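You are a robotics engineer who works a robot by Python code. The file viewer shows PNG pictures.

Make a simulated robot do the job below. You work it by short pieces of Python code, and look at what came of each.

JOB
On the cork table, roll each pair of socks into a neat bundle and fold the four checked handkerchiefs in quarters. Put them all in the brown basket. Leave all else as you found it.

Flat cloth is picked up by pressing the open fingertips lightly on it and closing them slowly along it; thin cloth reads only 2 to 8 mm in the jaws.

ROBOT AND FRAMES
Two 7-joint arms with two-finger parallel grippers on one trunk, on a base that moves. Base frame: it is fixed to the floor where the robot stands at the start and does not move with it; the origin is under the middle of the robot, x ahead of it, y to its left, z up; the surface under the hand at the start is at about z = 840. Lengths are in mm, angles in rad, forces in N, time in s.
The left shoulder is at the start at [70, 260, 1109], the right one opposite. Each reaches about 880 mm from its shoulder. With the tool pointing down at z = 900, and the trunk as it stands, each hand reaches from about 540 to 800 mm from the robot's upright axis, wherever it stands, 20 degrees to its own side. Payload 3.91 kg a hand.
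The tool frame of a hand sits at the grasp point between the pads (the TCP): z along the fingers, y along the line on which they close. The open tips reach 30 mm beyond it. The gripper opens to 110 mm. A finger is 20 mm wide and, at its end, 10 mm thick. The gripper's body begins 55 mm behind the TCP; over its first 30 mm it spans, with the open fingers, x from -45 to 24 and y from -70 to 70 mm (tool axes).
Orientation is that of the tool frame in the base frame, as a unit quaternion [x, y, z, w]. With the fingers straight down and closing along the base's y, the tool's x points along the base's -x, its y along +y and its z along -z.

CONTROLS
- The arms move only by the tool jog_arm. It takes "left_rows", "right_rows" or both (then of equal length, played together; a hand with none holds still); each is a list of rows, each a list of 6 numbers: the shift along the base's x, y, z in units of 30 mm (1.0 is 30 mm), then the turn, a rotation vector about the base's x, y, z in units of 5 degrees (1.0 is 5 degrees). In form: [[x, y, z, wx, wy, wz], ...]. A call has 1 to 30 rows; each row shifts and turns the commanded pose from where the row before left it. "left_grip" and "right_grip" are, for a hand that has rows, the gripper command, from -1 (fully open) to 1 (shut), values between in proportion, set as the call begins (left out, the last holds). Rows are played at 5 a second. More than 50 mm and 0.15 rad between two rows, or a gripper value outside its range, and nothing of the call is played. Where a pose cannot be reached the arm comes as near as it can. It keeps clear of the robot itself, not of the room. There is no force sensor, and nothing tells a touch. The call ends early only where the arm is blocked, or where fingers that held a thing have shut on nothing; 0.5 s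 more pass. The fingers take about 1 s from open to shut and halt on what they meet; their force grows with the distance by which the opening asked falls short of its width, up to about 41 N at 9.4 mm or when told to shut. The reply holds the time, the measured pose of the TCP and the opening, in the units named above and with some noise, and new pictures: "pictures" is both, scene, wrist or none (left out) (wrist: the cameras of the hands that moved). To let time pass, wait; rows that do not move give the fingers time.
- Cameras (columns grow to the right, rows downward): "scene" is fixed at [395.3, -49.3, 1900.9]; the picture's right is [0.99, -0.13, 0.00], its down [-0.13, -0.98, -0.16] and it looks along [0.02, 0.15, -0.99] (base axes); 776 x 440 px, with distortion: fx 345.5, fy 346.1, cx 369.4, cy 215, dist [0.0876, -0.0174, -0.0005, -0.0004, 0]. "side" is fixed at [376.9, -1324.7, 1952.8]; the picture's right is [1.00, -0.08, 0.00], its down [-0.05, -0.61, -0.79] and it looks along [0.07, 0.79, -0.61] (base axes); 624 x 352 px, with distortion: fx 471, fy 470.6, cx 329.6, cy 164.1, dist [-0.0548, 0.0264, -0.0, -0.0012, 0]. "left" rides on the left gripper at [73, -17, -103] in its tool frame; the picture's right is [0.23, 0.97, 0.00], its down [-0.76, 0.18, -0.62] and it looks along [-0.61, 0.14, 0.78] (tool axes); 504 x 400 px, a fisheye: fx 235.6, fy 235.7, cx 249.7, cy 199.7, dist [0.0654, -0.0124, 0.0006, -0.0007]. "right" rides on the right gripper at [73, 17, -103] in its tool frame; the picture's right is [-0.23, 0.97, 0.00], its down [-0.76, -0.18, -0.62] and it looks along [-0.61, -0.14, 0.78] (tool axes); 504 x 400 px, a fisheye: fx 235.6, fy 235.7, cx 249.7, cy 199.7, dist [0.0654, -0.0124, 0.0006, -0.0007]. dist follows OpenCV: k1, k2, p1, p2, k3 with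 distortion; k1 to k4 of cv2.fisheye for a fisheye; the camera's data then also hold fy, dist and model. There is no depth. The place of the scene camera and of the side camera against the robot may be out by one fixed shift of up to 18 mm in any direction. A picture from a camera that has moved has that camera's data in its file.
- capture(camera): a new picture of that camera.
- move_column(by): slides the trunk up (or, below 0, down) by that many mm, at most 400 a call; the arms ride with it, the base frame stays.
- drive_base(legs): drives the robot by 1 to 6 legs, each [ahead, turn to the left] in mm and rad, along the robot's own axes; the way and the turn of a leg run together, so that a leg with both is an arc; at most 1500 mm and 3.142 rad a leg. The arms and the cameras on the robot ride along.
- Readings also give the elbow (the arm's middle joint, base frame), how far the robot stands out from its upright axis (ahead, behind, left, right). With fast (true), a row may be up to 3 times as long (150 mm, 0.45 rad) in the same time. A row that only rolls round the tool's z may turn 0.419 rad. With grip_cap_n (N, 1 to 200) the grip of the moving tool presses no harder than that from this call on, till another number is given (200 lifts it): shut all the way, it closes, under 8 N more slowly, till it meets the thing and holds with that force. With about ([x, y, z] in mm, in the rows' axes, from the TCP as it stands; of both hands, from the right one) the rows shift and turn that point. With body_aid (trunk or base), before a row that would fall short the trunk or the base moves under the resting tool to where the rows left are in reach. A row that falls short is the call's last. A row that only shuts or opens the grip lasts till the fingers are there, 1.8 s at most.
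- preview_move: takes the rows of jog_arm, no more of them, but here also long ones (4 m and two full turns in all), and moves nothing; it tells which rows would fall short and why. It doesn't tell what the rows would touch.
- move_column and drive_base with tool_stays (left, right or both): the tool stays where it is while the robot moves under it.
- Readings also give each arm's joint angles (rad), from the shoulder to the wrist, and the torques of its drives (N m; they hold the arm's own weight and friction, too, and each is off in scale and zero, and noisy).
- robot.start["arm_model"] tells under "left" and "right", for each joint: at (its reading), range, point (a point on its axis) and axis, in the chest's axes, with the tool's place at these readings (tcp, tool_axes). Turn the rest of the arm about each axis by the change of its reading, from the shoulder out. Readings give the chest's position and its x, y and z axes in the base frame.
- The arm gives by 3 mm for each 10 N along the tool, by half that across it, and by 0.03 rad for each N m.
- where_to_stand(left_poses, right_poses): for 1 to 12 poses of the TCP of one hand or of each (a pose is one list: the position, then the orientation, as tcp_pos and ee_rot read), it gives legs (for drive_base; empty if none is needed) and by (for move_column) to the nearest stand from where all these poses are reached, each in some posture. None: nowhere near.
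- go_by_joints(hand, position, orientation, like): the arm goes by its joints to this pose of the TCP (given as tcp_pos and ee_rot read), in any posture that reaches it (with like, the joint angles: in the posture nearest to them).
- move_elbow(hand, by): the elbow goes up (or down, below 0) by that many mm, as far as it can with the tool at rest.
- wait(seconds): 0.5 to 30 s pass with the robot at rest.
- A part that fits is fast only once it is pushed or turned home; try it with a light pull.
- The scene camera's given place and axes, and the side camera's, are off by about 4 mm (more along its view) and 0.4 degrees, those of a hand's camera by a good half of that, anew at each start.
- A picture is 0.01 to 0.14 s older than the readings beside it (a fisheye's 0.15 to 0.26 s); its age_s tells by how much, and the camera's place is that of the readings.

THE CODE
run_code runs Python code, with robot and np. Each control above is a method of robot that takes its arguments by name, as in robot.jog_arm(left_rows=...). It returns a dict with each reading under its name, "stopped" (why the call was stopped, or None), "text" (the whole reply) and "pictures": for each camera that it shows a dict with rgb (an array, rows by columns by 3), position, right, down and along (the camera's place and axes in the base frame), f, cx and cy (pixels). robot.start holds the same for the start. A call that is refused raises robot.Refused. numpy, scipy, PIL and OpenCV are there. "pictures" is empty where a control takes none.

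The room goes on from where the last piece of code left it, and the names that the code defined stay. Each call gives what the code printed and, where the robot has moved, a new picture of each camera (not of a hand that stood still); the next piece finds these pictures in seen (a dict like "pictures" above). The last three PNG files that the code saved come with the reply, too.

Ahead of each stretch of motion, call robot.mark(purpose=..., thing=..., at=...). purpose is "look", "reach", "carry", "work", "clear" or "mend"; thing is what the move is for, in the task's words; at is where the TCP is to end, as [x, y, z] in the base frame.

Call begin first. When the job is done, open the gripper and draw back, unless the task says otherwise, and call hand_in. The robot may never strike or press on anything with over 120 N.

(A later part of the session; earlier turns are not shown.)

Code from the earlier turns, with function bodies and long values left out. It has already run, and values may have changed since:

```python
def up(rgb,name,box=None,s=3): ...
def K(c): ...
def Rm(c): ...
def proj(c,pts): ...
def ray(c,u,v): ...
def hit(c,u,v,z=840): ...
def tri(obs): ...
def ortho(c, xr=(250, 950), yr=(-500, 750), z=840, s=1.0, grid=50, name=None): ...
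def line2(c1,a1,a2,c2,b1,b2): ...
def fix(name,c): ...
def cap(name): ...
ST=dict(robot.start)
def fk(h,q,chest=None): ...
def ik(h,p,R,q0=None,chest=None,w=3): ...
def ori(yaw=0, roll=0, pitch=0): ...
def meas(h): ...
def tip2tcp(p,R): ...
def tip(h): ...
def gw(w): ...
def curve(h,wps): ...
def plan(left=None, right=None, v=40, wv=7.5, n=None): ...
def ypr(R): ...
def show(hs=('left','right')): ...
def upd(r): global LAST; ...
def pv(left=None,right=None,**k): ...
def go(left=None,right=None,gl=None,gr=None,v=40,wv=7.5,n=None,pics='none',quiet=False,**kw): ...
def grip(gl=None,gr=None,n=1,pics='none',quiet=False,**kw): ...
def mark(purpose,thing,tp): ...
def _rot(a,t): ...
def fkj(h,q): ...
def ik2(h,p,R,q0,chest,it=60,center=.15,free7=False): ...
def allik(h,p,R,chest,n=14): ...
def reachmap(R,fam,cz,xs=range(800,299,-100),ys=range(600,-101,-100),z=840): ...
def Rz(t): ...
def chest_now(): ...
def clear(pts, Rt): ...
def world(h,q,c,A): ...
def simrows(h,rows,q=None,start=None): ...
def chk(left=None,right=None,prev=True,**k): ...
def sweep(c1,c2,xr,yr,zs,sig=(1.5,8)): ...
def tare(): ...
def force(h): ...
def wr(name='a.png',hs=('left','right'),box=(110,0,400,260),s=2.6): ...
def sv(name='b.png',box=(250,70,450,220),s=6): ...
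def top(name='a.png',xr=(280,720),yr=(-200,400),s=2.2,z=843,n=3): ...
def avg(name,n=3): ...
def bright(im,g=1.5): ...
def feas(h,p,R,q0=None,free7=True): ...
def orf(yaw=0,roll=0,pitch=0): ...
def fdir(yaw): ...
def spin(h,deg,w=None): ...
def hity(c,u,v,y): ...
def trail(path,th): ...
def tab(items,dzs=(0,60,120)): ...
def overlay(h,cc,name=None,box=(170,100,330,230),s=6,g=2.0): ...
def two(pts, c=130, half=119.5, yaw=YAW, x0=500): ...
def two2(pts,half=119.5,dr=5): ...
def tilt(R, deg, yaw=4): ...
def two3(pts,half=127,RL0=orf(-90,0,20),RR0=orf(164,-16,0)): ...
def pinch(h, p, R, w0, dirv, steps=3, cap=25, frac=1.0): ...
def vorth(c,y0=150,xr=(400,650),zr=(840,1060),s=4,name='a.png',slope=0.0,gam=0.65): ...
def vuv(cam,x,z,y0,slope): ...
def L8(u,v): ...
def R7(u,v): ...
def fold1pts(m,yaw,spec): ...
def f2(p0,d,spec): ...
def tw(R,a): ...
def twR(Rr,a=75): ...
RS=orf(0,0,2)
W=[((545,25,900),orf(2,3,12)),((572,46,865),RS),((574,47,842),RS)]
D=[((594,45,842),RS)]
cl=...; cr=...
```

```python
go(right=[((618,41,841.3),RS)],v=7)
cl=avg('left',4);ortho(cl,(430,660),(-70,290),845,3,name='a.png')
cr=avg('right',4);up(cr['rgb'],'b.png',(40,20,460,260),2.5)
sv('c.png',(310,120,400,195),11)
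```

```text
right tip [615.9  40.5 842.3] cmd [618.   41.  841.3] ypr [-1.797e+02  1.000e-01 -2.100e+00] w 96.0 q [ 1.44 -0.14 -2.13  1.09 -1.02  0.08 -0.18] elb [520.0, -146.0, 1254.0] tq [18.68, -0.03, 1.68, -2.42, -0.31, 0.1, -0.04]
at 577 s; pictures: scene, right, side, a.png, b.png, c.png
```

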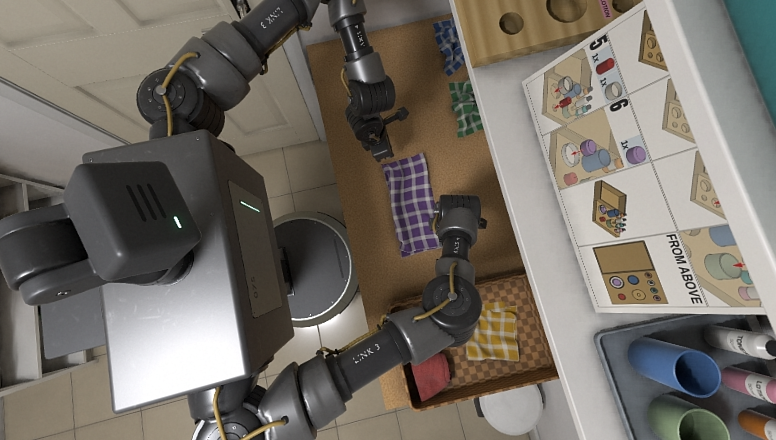

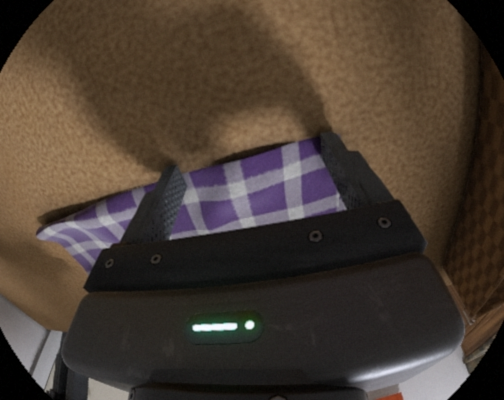

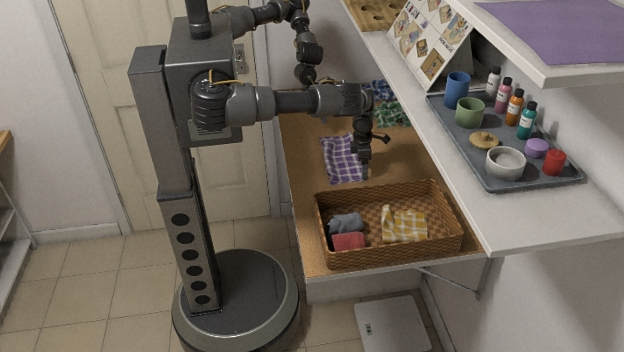

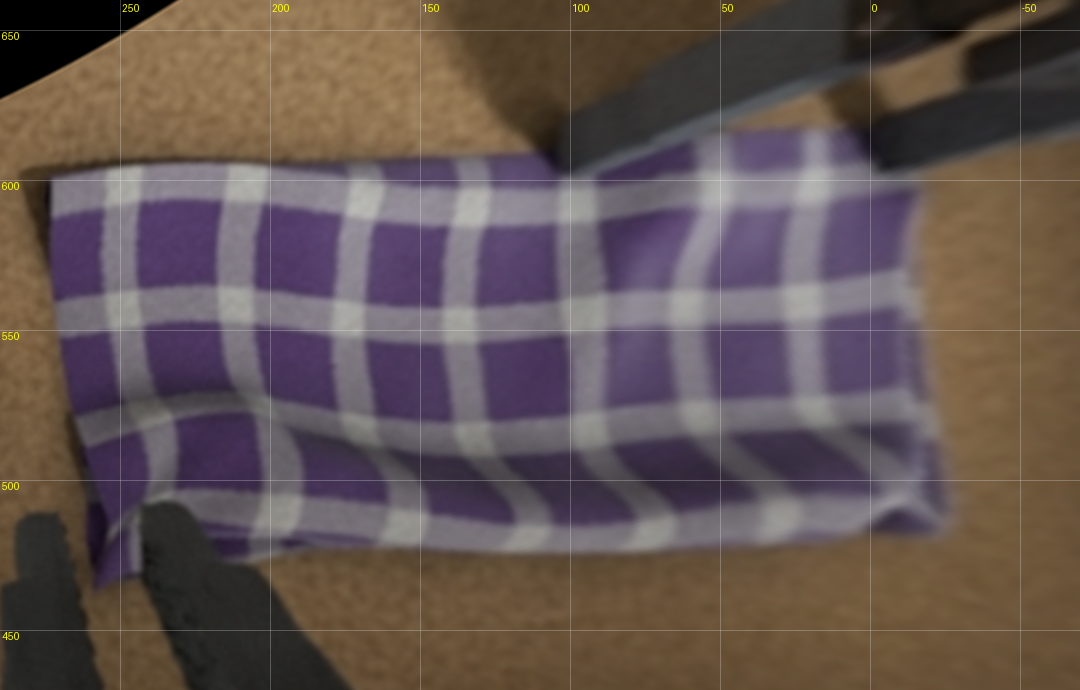

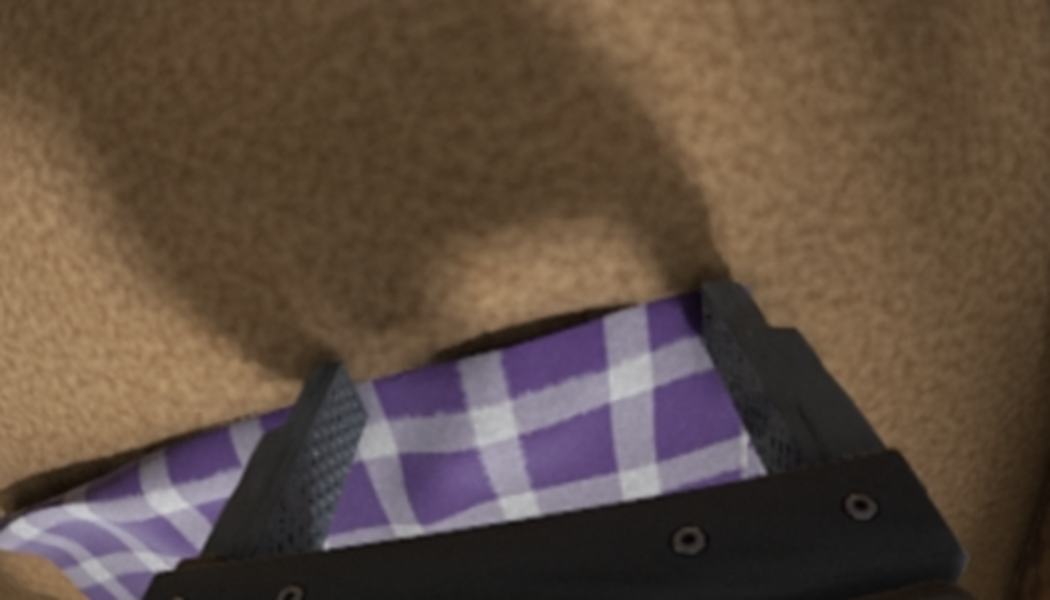

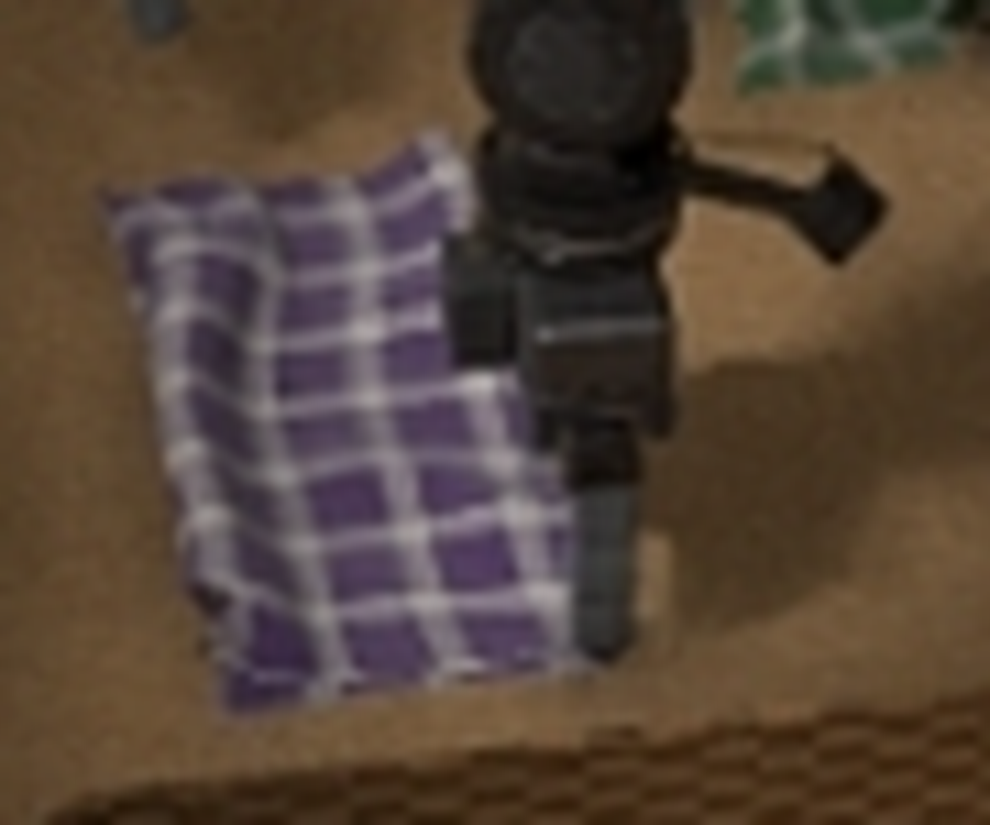

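```python
RV=orf(3,2.5,0)
Rr=[((616,40,875),orf(0,1,5)),((598,-70,965),orf(0,12,24)),((595,-140,983),orf(0,16,28)),((595,-150,985),orf(0,16,28))]
L=[((493,262,916),orf(6,-6,17)),((520,160,915),orf(5,-2,10)),((549,20,895),orf(3,2,2)),((553,-4,874),RV)]
if chk(left=L,right=Rr,v=30):
    mark('reach','purple checked handkerchief',(553,-4,838.5))
    go(left=L,right=Rr,gl=42,gr=54,v=30)
    cl=avg('left',3);ortho(cl,(455,655),(-80,110),842,5,name='a.png')
    wr('b.png',('left','right'),(60,0,460,300),1.9)
```

```text
sim left 13 rows err 0 margin 0.17 shelf 66 wall 120 q [ 1.49 -0.23 -2.07  1.25 -1.14  0.06 -0.11] elb [ 479.  180. 1275.]
 sim right 13 rows err 0 margin 0.29 shelf 40 wall 584 q [ 1.66  0.67 -2.05  2.22 -0.89 -0.68 -0.03] elb [ 499. -442. 1335.]
left tip [551.9  -3.1 873.3] cmd [553.  -4. 874.] ypr [-177.1   -2.6   -0.2] w 42.0 q [ 1.48 -0.23 -2.05  1.25 -1.15  0.04 -0.11] elb [479.0, 182.0, 1272.0] tq [22.92, -0.18, 6.49, 0.43, 0.05, -0.23, -0.01]
right tip [ 593.3 -151.1  986.1] cmd [ 595. -150.  985.] ypr [-179.7  -15.9  -28. ] w 54.7 q [ 1.7   0.66 -2.09  2.23 -0.86 -0.67 -0.03] elb [499.0, -440.0, 1344.0] tq [15.57, 0.72, 2.65, 0.18, 0.1, -0.15, 0.07]
at 580 s; pictures: scene, right, left, side, a.png, b.png
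```

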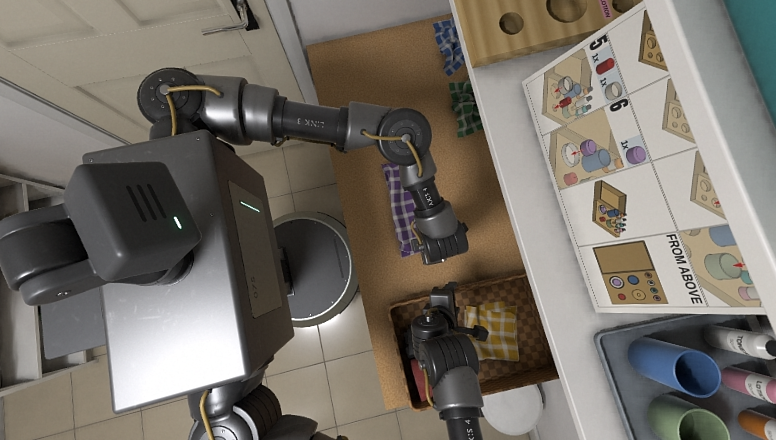

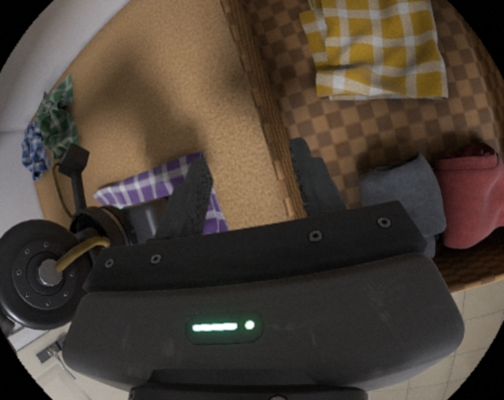

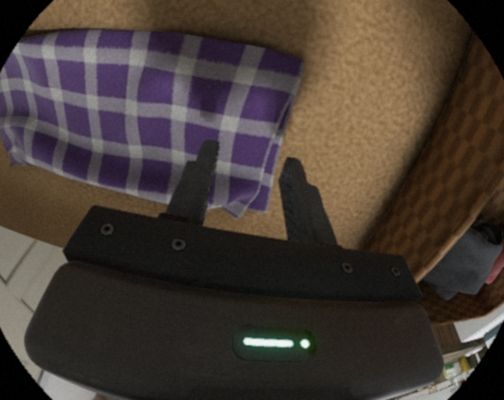

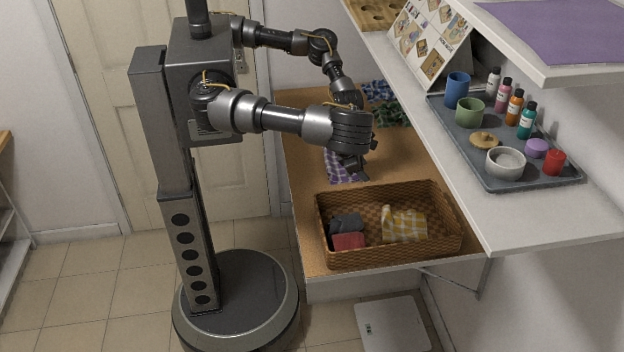

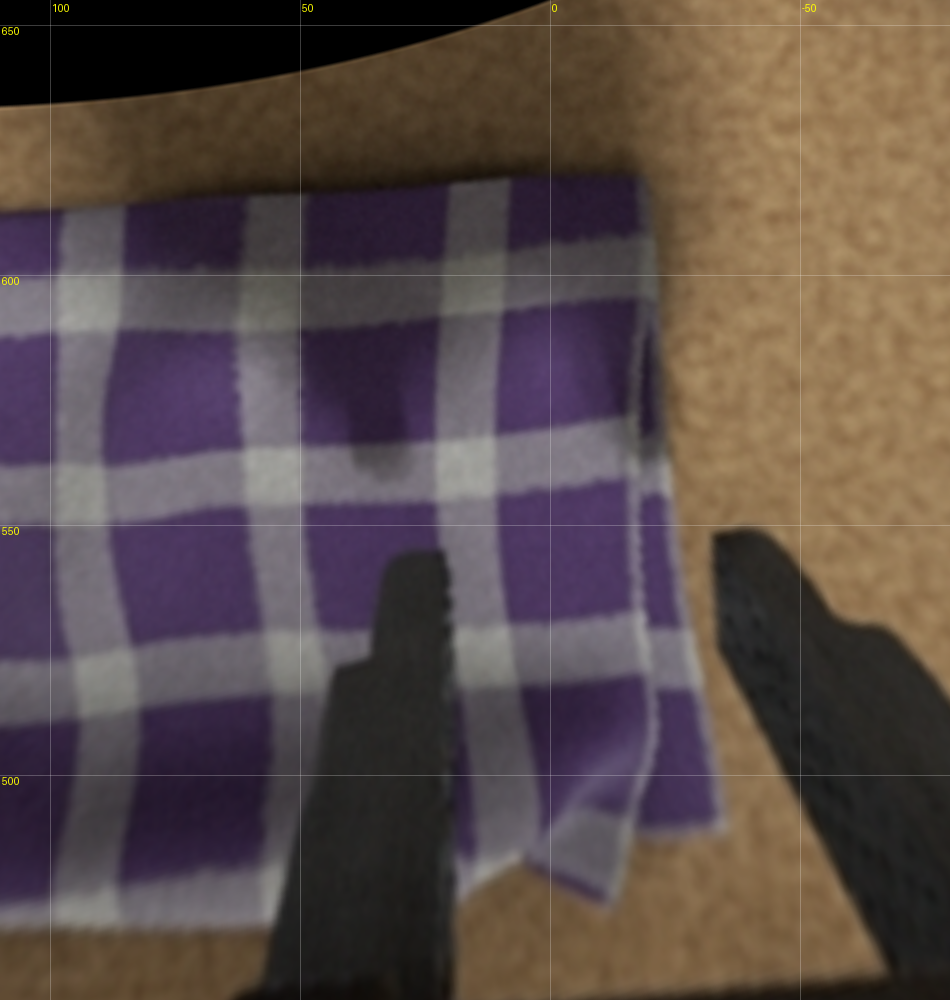

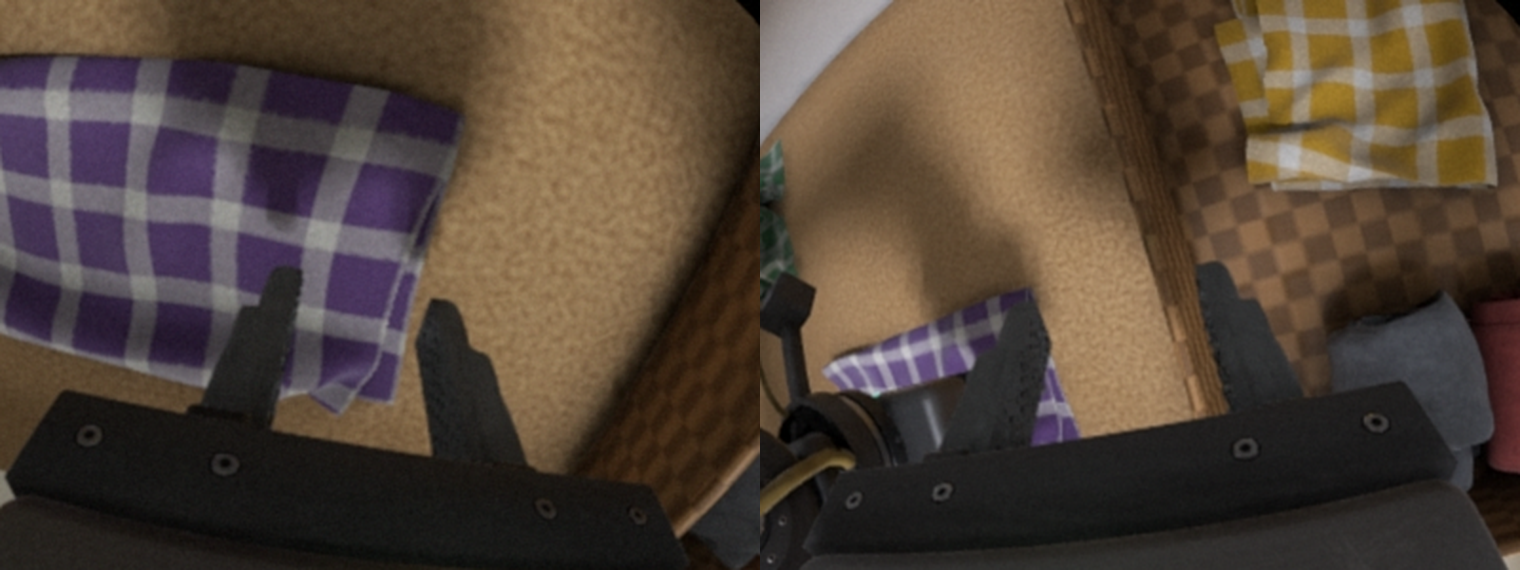

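```python
RV=orf(5,2.5,0);p=(549,-7,838.5)
go(left=[((549,-7,853),RV),(p,RV)],v=12,quiet=True)
q=pinch('left',p,RV,42,(-0.087,0.996))
d=np.array([-0.07,0.997]);p0=(547,13)
W=f2(p0,d,[(7,875,5,6,0),(35,915,5,7,0),(92,946,5,0,0),(148,936,5,-20,0),(193,900,5,-38,0),(217,868,5,-46,0)])
ok=chk(left=W,v=20)
if ok and ST['left_gripper_width']>3:
    mark('work','purple checked handkerchief',W[-1][0])
    go(left=W[:2],v=18)
wr('a.png',('left','right'),(100,20,400,280),2.5)
sv('b.png',(300,110,420,200),8)
```

```text
left tip [546.4  12.4 840.7] cmd [547.2  13.9 838.5] ypr [-1.75e+02 -2.30e+00 -1.00e-01] w 3.9 q [ 1.43 -0.2  -2.1   1.26 -1.09  0.01 -0.09] elb [478.0, 194.0, 1252.0] tq [19.29, 0.6, 3.53, 0.17, -1.1, -0.01, 0.02]
 sim left 17 rows err 0 margin 0.19 shelf 48 wall 80 q [ 1.25  0.82 -1.94  1.6  -0.43  0.37 -0.8 ] elb [ 343.  538. 1221.]
left tip [544.4  49.  914.1] cmd [544.6  47.9 915. ] ypr [-1.749e+02 -6.700e+00 -1.000e-01] w 3.9 q [ 1.57 -0.13 -2.02  1.45 -1.24  0.05 -0.01] elb [488.0, 220.0, 1307.0] tq [23.52, 0.79, 7.24, -0.18, -0.28, -0.11, -0.04]
at 586 s; pictures: scene, left, side, a.png, b.png
```

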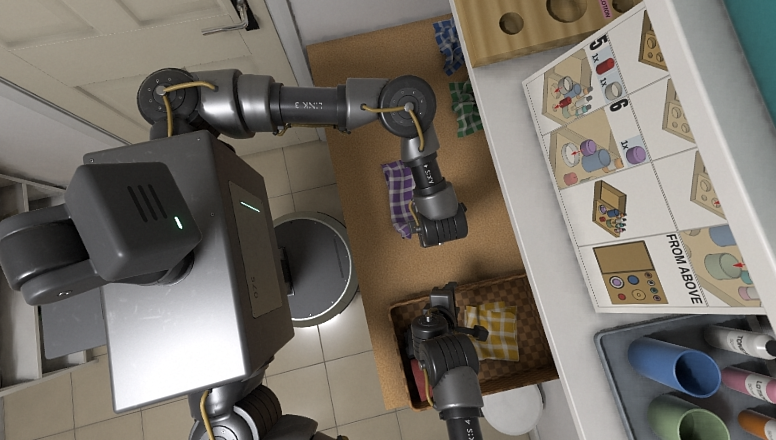

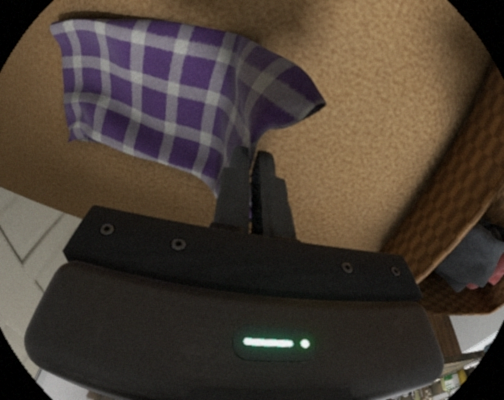

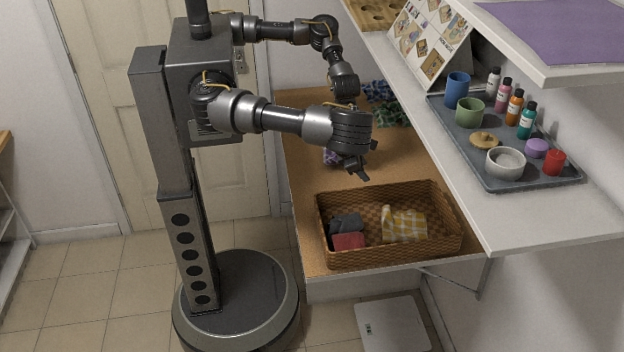

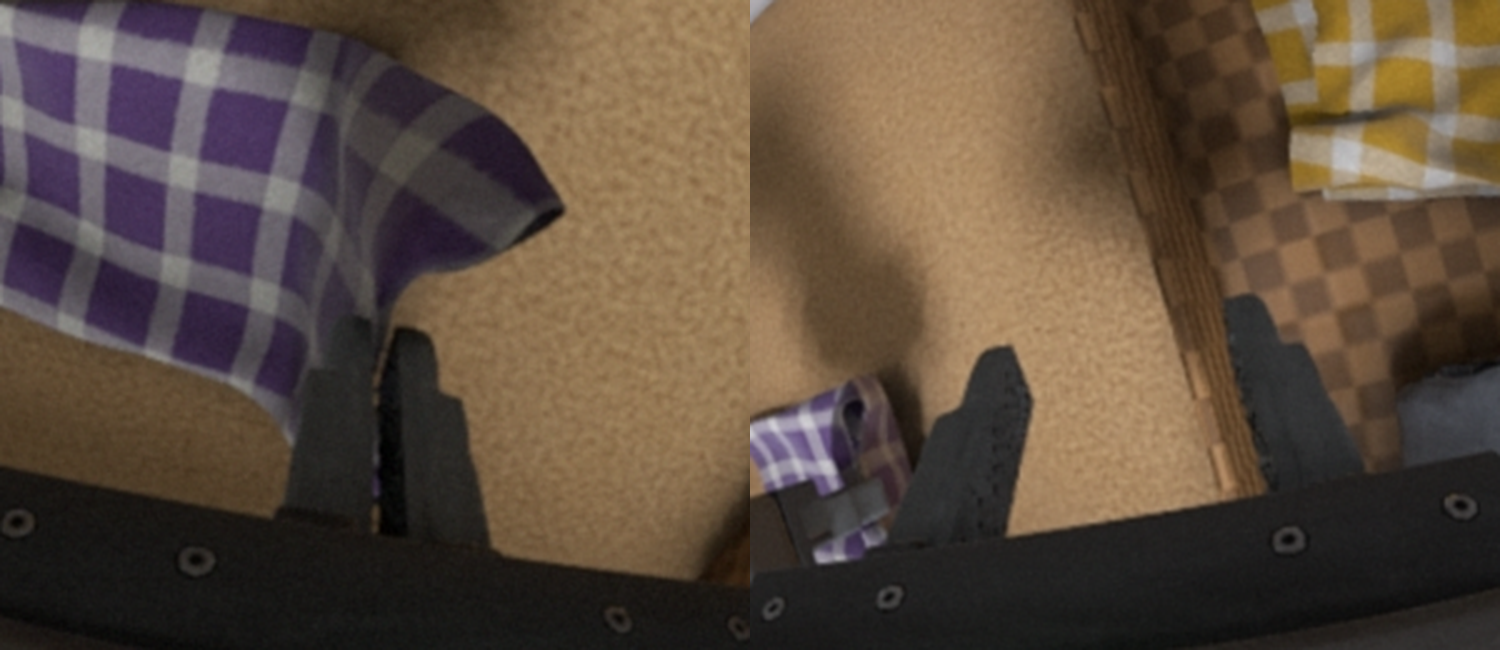

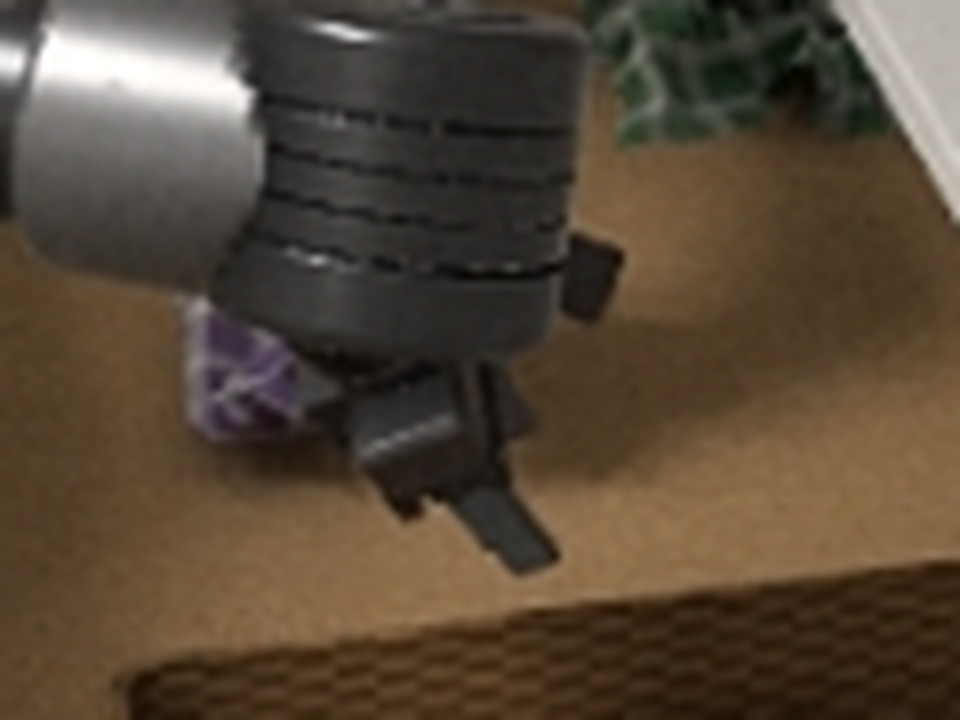

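```python
go(left=W[2:],v=20)
top('a.png',(420,680),(60,330),3.5)
wr('c.png',('left',),(100,0,420,280),3.2)
```

```text
left tip [531.2 230.7 866.8] cmd [531.8 229.3 868. ] ypr [-175.    46.2    0. ] w 3.6 q [ 1.21  0.82 -1.89  1.59 -0.46  0.36 -0.83] elb [339.0, 539.0, 1216.0] tq [19.41, 3.9, 8.07, 2.51, 1.18, 0.39, -0.08]
at 589 s; pictures: scene, left, side, a.png, c.png
```

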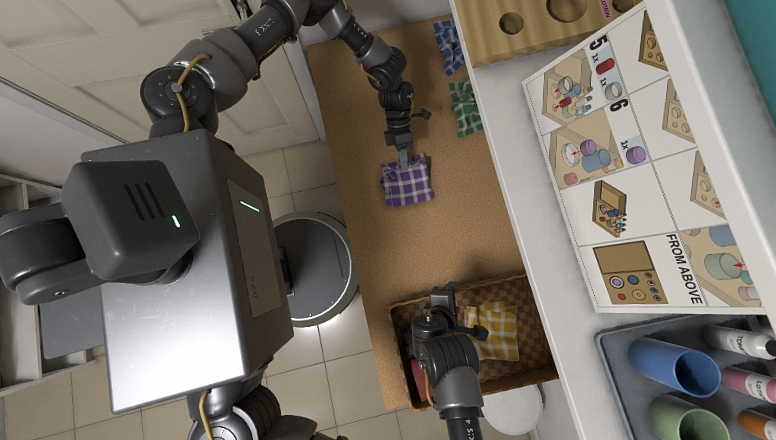

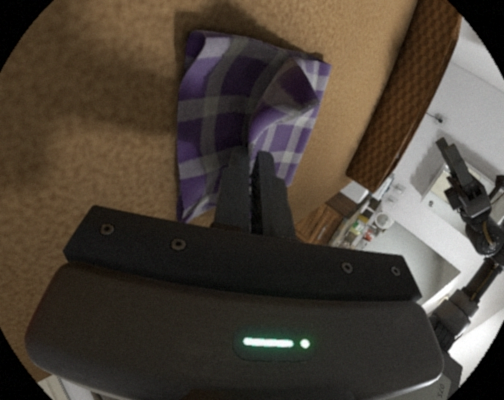

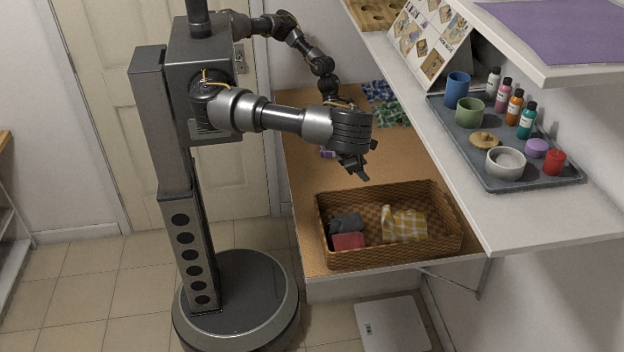

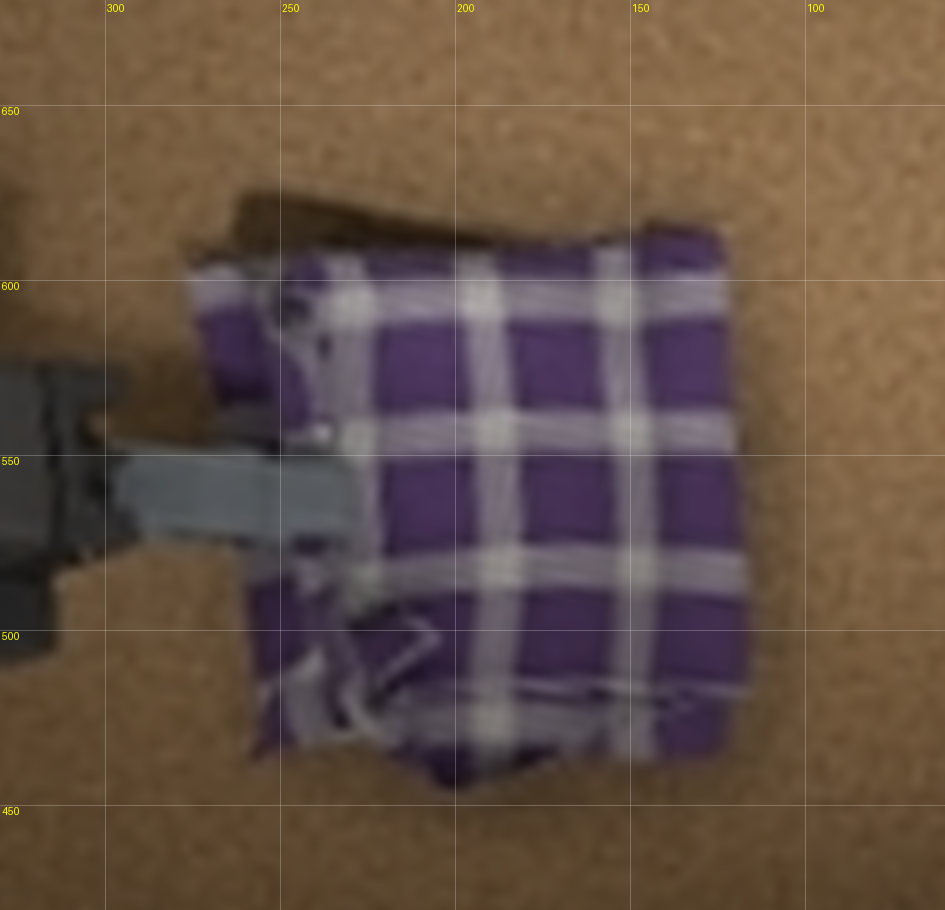

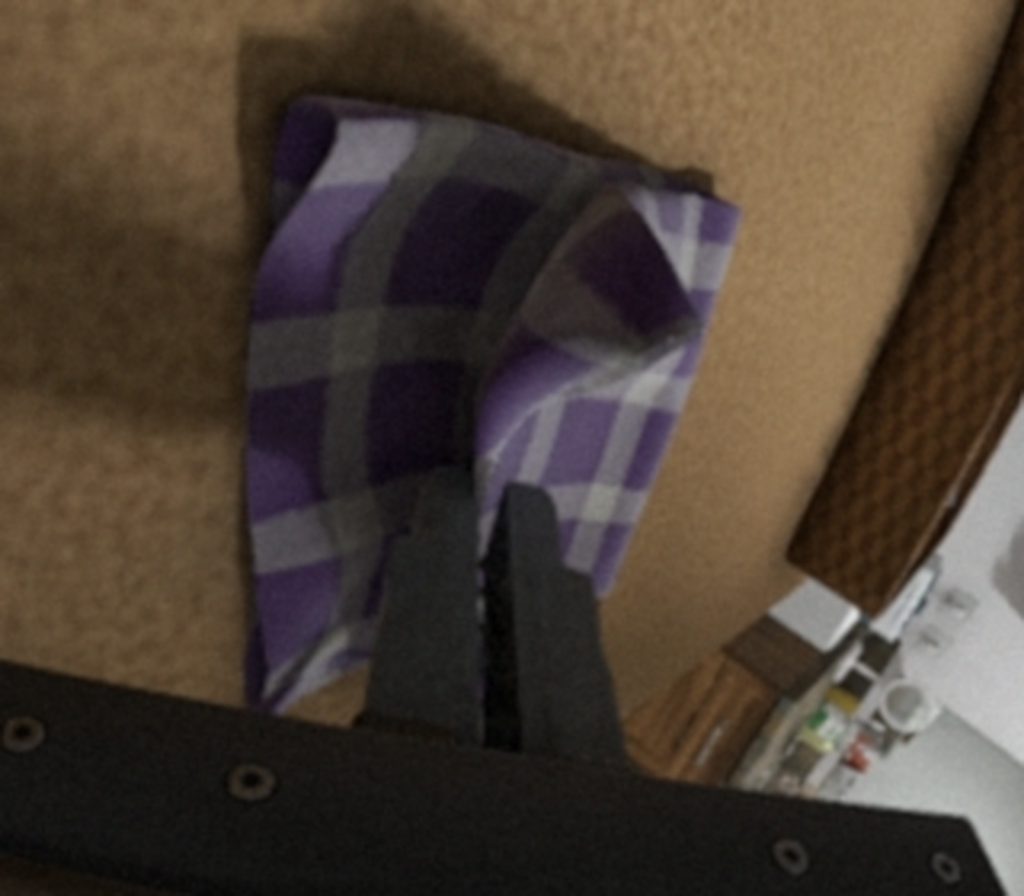

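```python
R5=orf(5,-48,0)
A=[((531,233,861),R5)];B=[((514,246,867),R5),((500,266,868),R5),((494,292,868),R5)]
if chk(left=A+B,v=10):
    go(left=A,v=8,quiet=True)
    try: grip(gl=20,quiet=True)
    except Exception as e: print(e)
    mark('clear','purple checked handkerchief',B[-1][0])
    go(left=B,v=10)
    top('a.png',(420,680),(60,330),3.5)
    wr('c.png',('left',),(100,0,420,280),3.2)
```

```text
sim left 10 rows err 0 margin 0.68 shelf 158 wall 40 q [ 1.18  0.98 -1.88  1.61 -0.47  0.47 -0.94] elb [ 292.  574. 1224.]
left tip [493.3 293.2 866.6] cmd [494. 292. 868.] ypr [-175.1   48.2   -0.2] w 19.7 q [ 1.18  0.98 -1.9   1.61 -0.45  0.47 -0.94] elb [292.0, 574.0, 1225.0] tq [17.12, 4.58, 7.19, 2.04, 0.92, 0.58, -0.08]
at 593 s; pictures: scene, left, side, a.png, c.png
```

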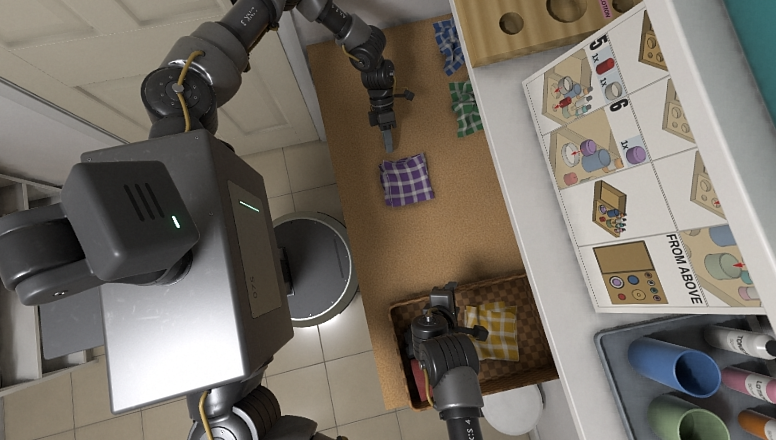

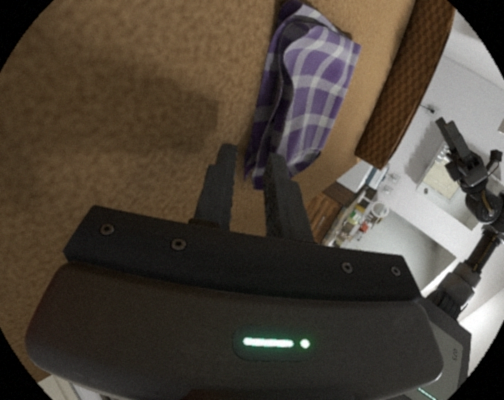

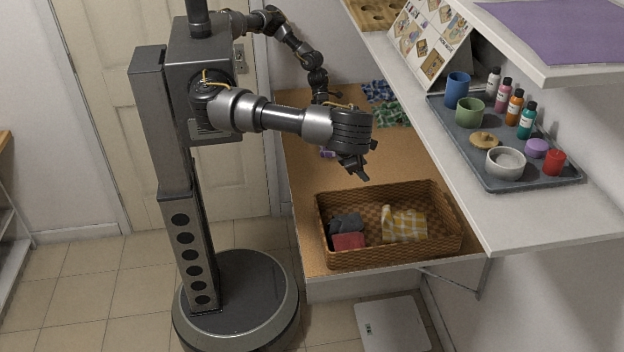

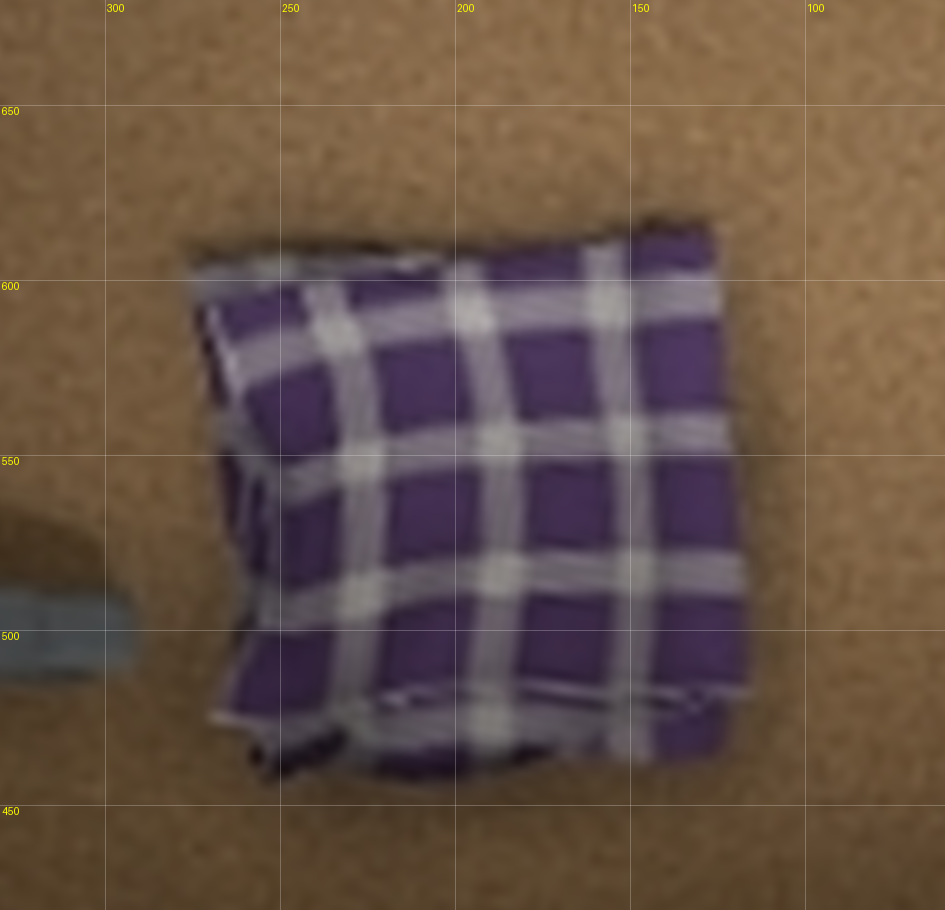

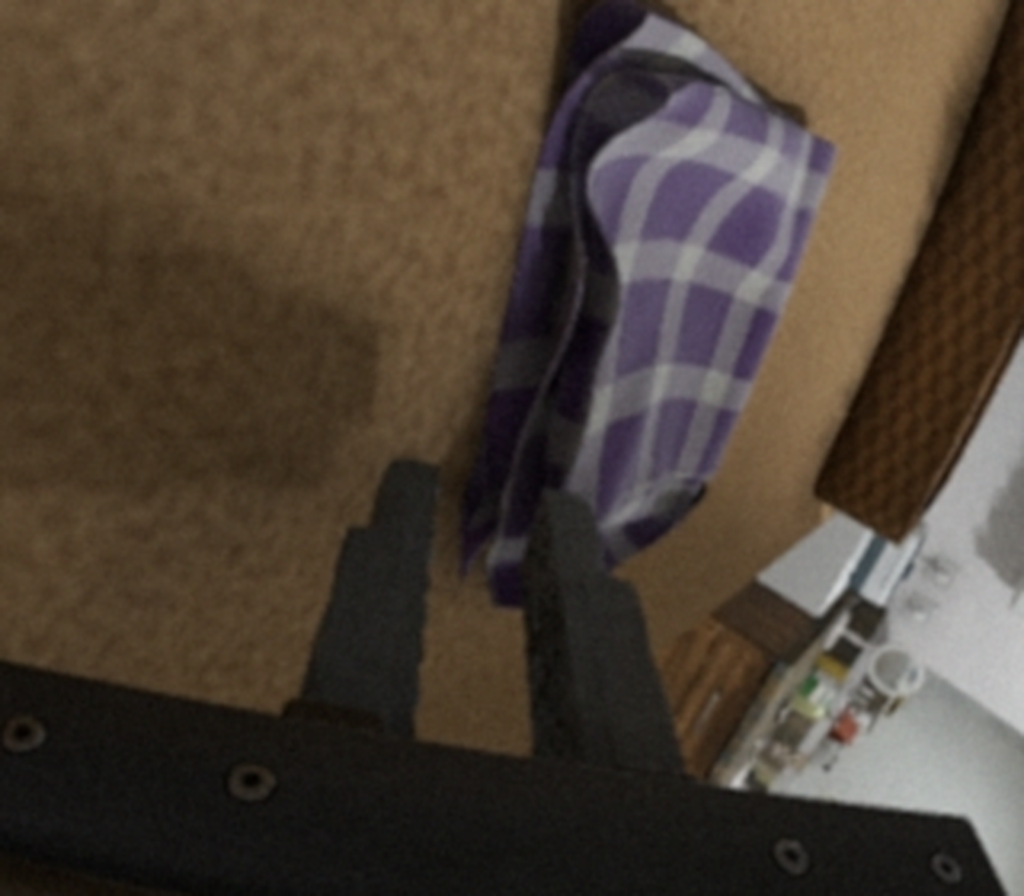

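```python
RP=orf(7,3,24)
W=[((575,-30,970),orf(4,10,27)),((545,95,925),orf(7,5,25)),((535,136,890),RP)]
if chk(right=W+[((541,140,844),RP),((538,165,844),RP),((540,170,900),orf(11,6,26))],v=30):
    mark('reach','purple checked handkerchief',(541,140,844))
    go(right=W,gr=50,v=30)
    cr=avg('right',3);ortho(cr,(440,650),(70,300),848,4.5,name='a.png')
    wr('b.png',('right',),(60,20,400,260),3)
```

```text
sim right 16 rows err 0 margin 0.02 shelf 53 wall 459 q [ 1.46 -0.32 -2.02  1.44 -1.1  -0.52  0.13] elb [ 494.  -80. 1271.]
right tip [532.7 135.2 891. ] cmd [535. 136. 890.] ypr [-172.6   -2.9  -24.1] w 49.7 q [ 1.48 -0.31 -2.05  1.51 -1.17 -0.48  0.25] elb [497.0, -85.0, 1273.0] tq [15.97, 0.39, 2.77, -0.35, -0.32, -0.18, 0.06]
at 596 s; pictures: scene, right, side, a.png, b.png
```

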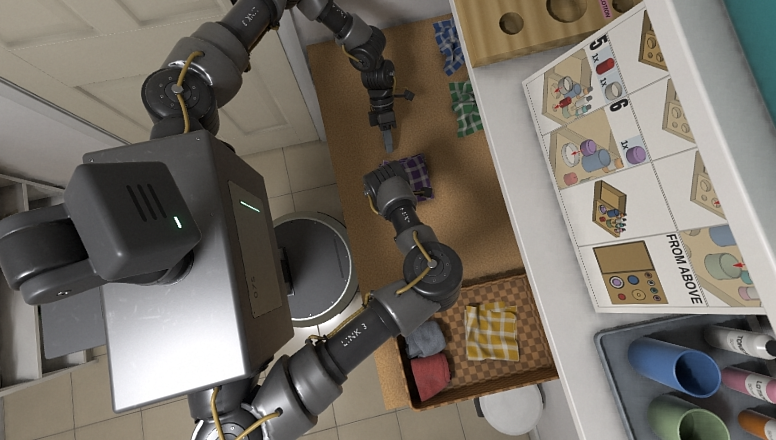

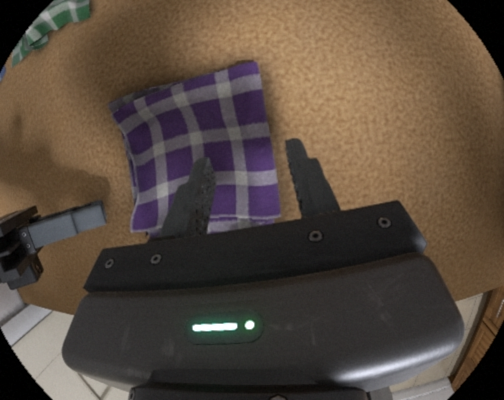

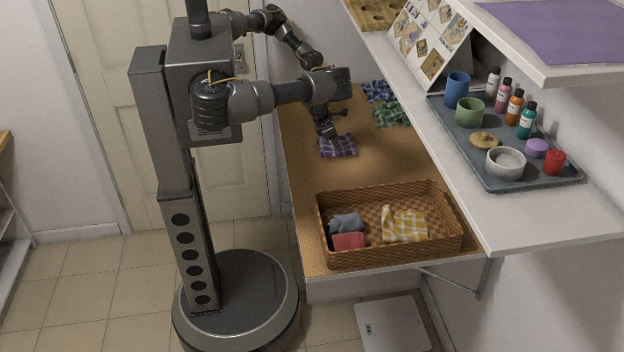

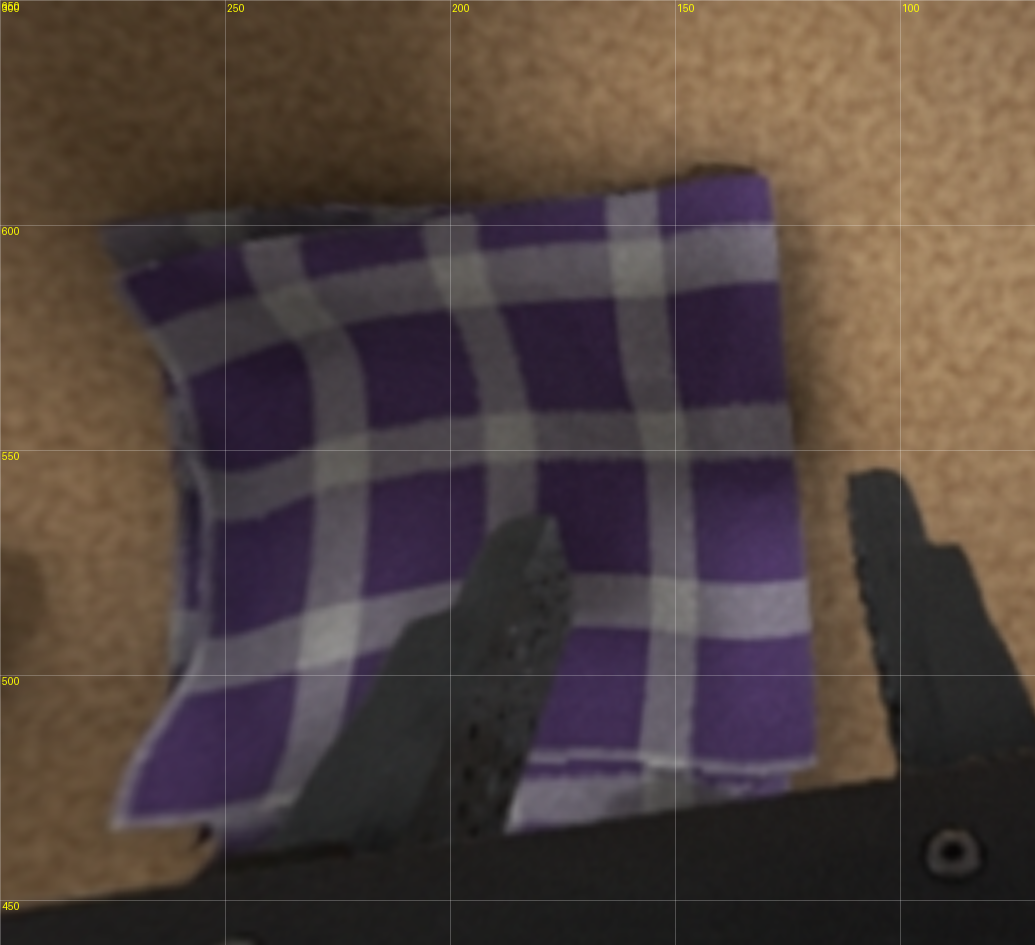

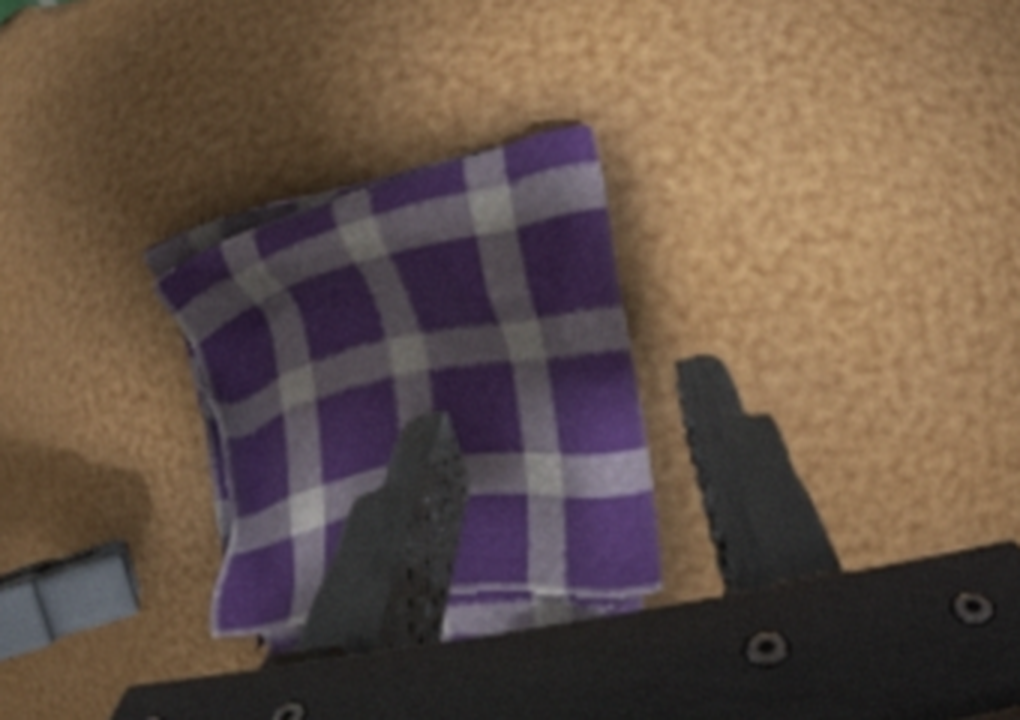

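```python
RP=orf(8.5,3,23);p=(542,143,843.5)
if chk(right=[((539,142,864),RP),(p,RP),((539,166,843.5),RP),((539,166,870),RP)],v=14):
    go(right=[((539,142,864),RP),(p,RP)],v=14)
    q=pinch('right',p,RP,50,(-0.148,0.989),steps=4,frac=0.92);print(q)
    wr('a.png',('right',),(60,20,400,260),3)
    sv('b.png',(305,115,385,175),12)
```

```text
sim right 8 rows err 0 margin 0.04 shelf 88 wall 459 q [ 1.38 -0.35 -2.    1.31 -1.15 -0.49  0.07] elb [ 484.  -72. 1241.]
right tip [539.9 142.3 845.2] cmd [542.  143.  843.5] ypr [-171.2   -2.9  -23.1] w 49.7 q [ 1.32 -0.28 -2.    1.35 -1.12 -0.56  0.02] elb [491.0, -95.0, 1219.0] tq [15.02, -0.59, 2.25, -0.09, -0.35, -0.14, -0.04]
right tip [536.9 164.8 845.8] cmd [538.6 165.7 843.5] ypr [-171.2   -2.9  -23.5] w 3.6 q [ 1.3  -0.33 -1.98  1.26 -1.14 -0.56 -0.01] elb [479.0, -77.0, 1213.0] tq [14.1, -2.5, 2.38, 1.05, 0.05, 0.07, 0.08]
[538.596 165.747 843.5  ]
at 600 s; pictures: scene, right, side, a.png, b.png
```

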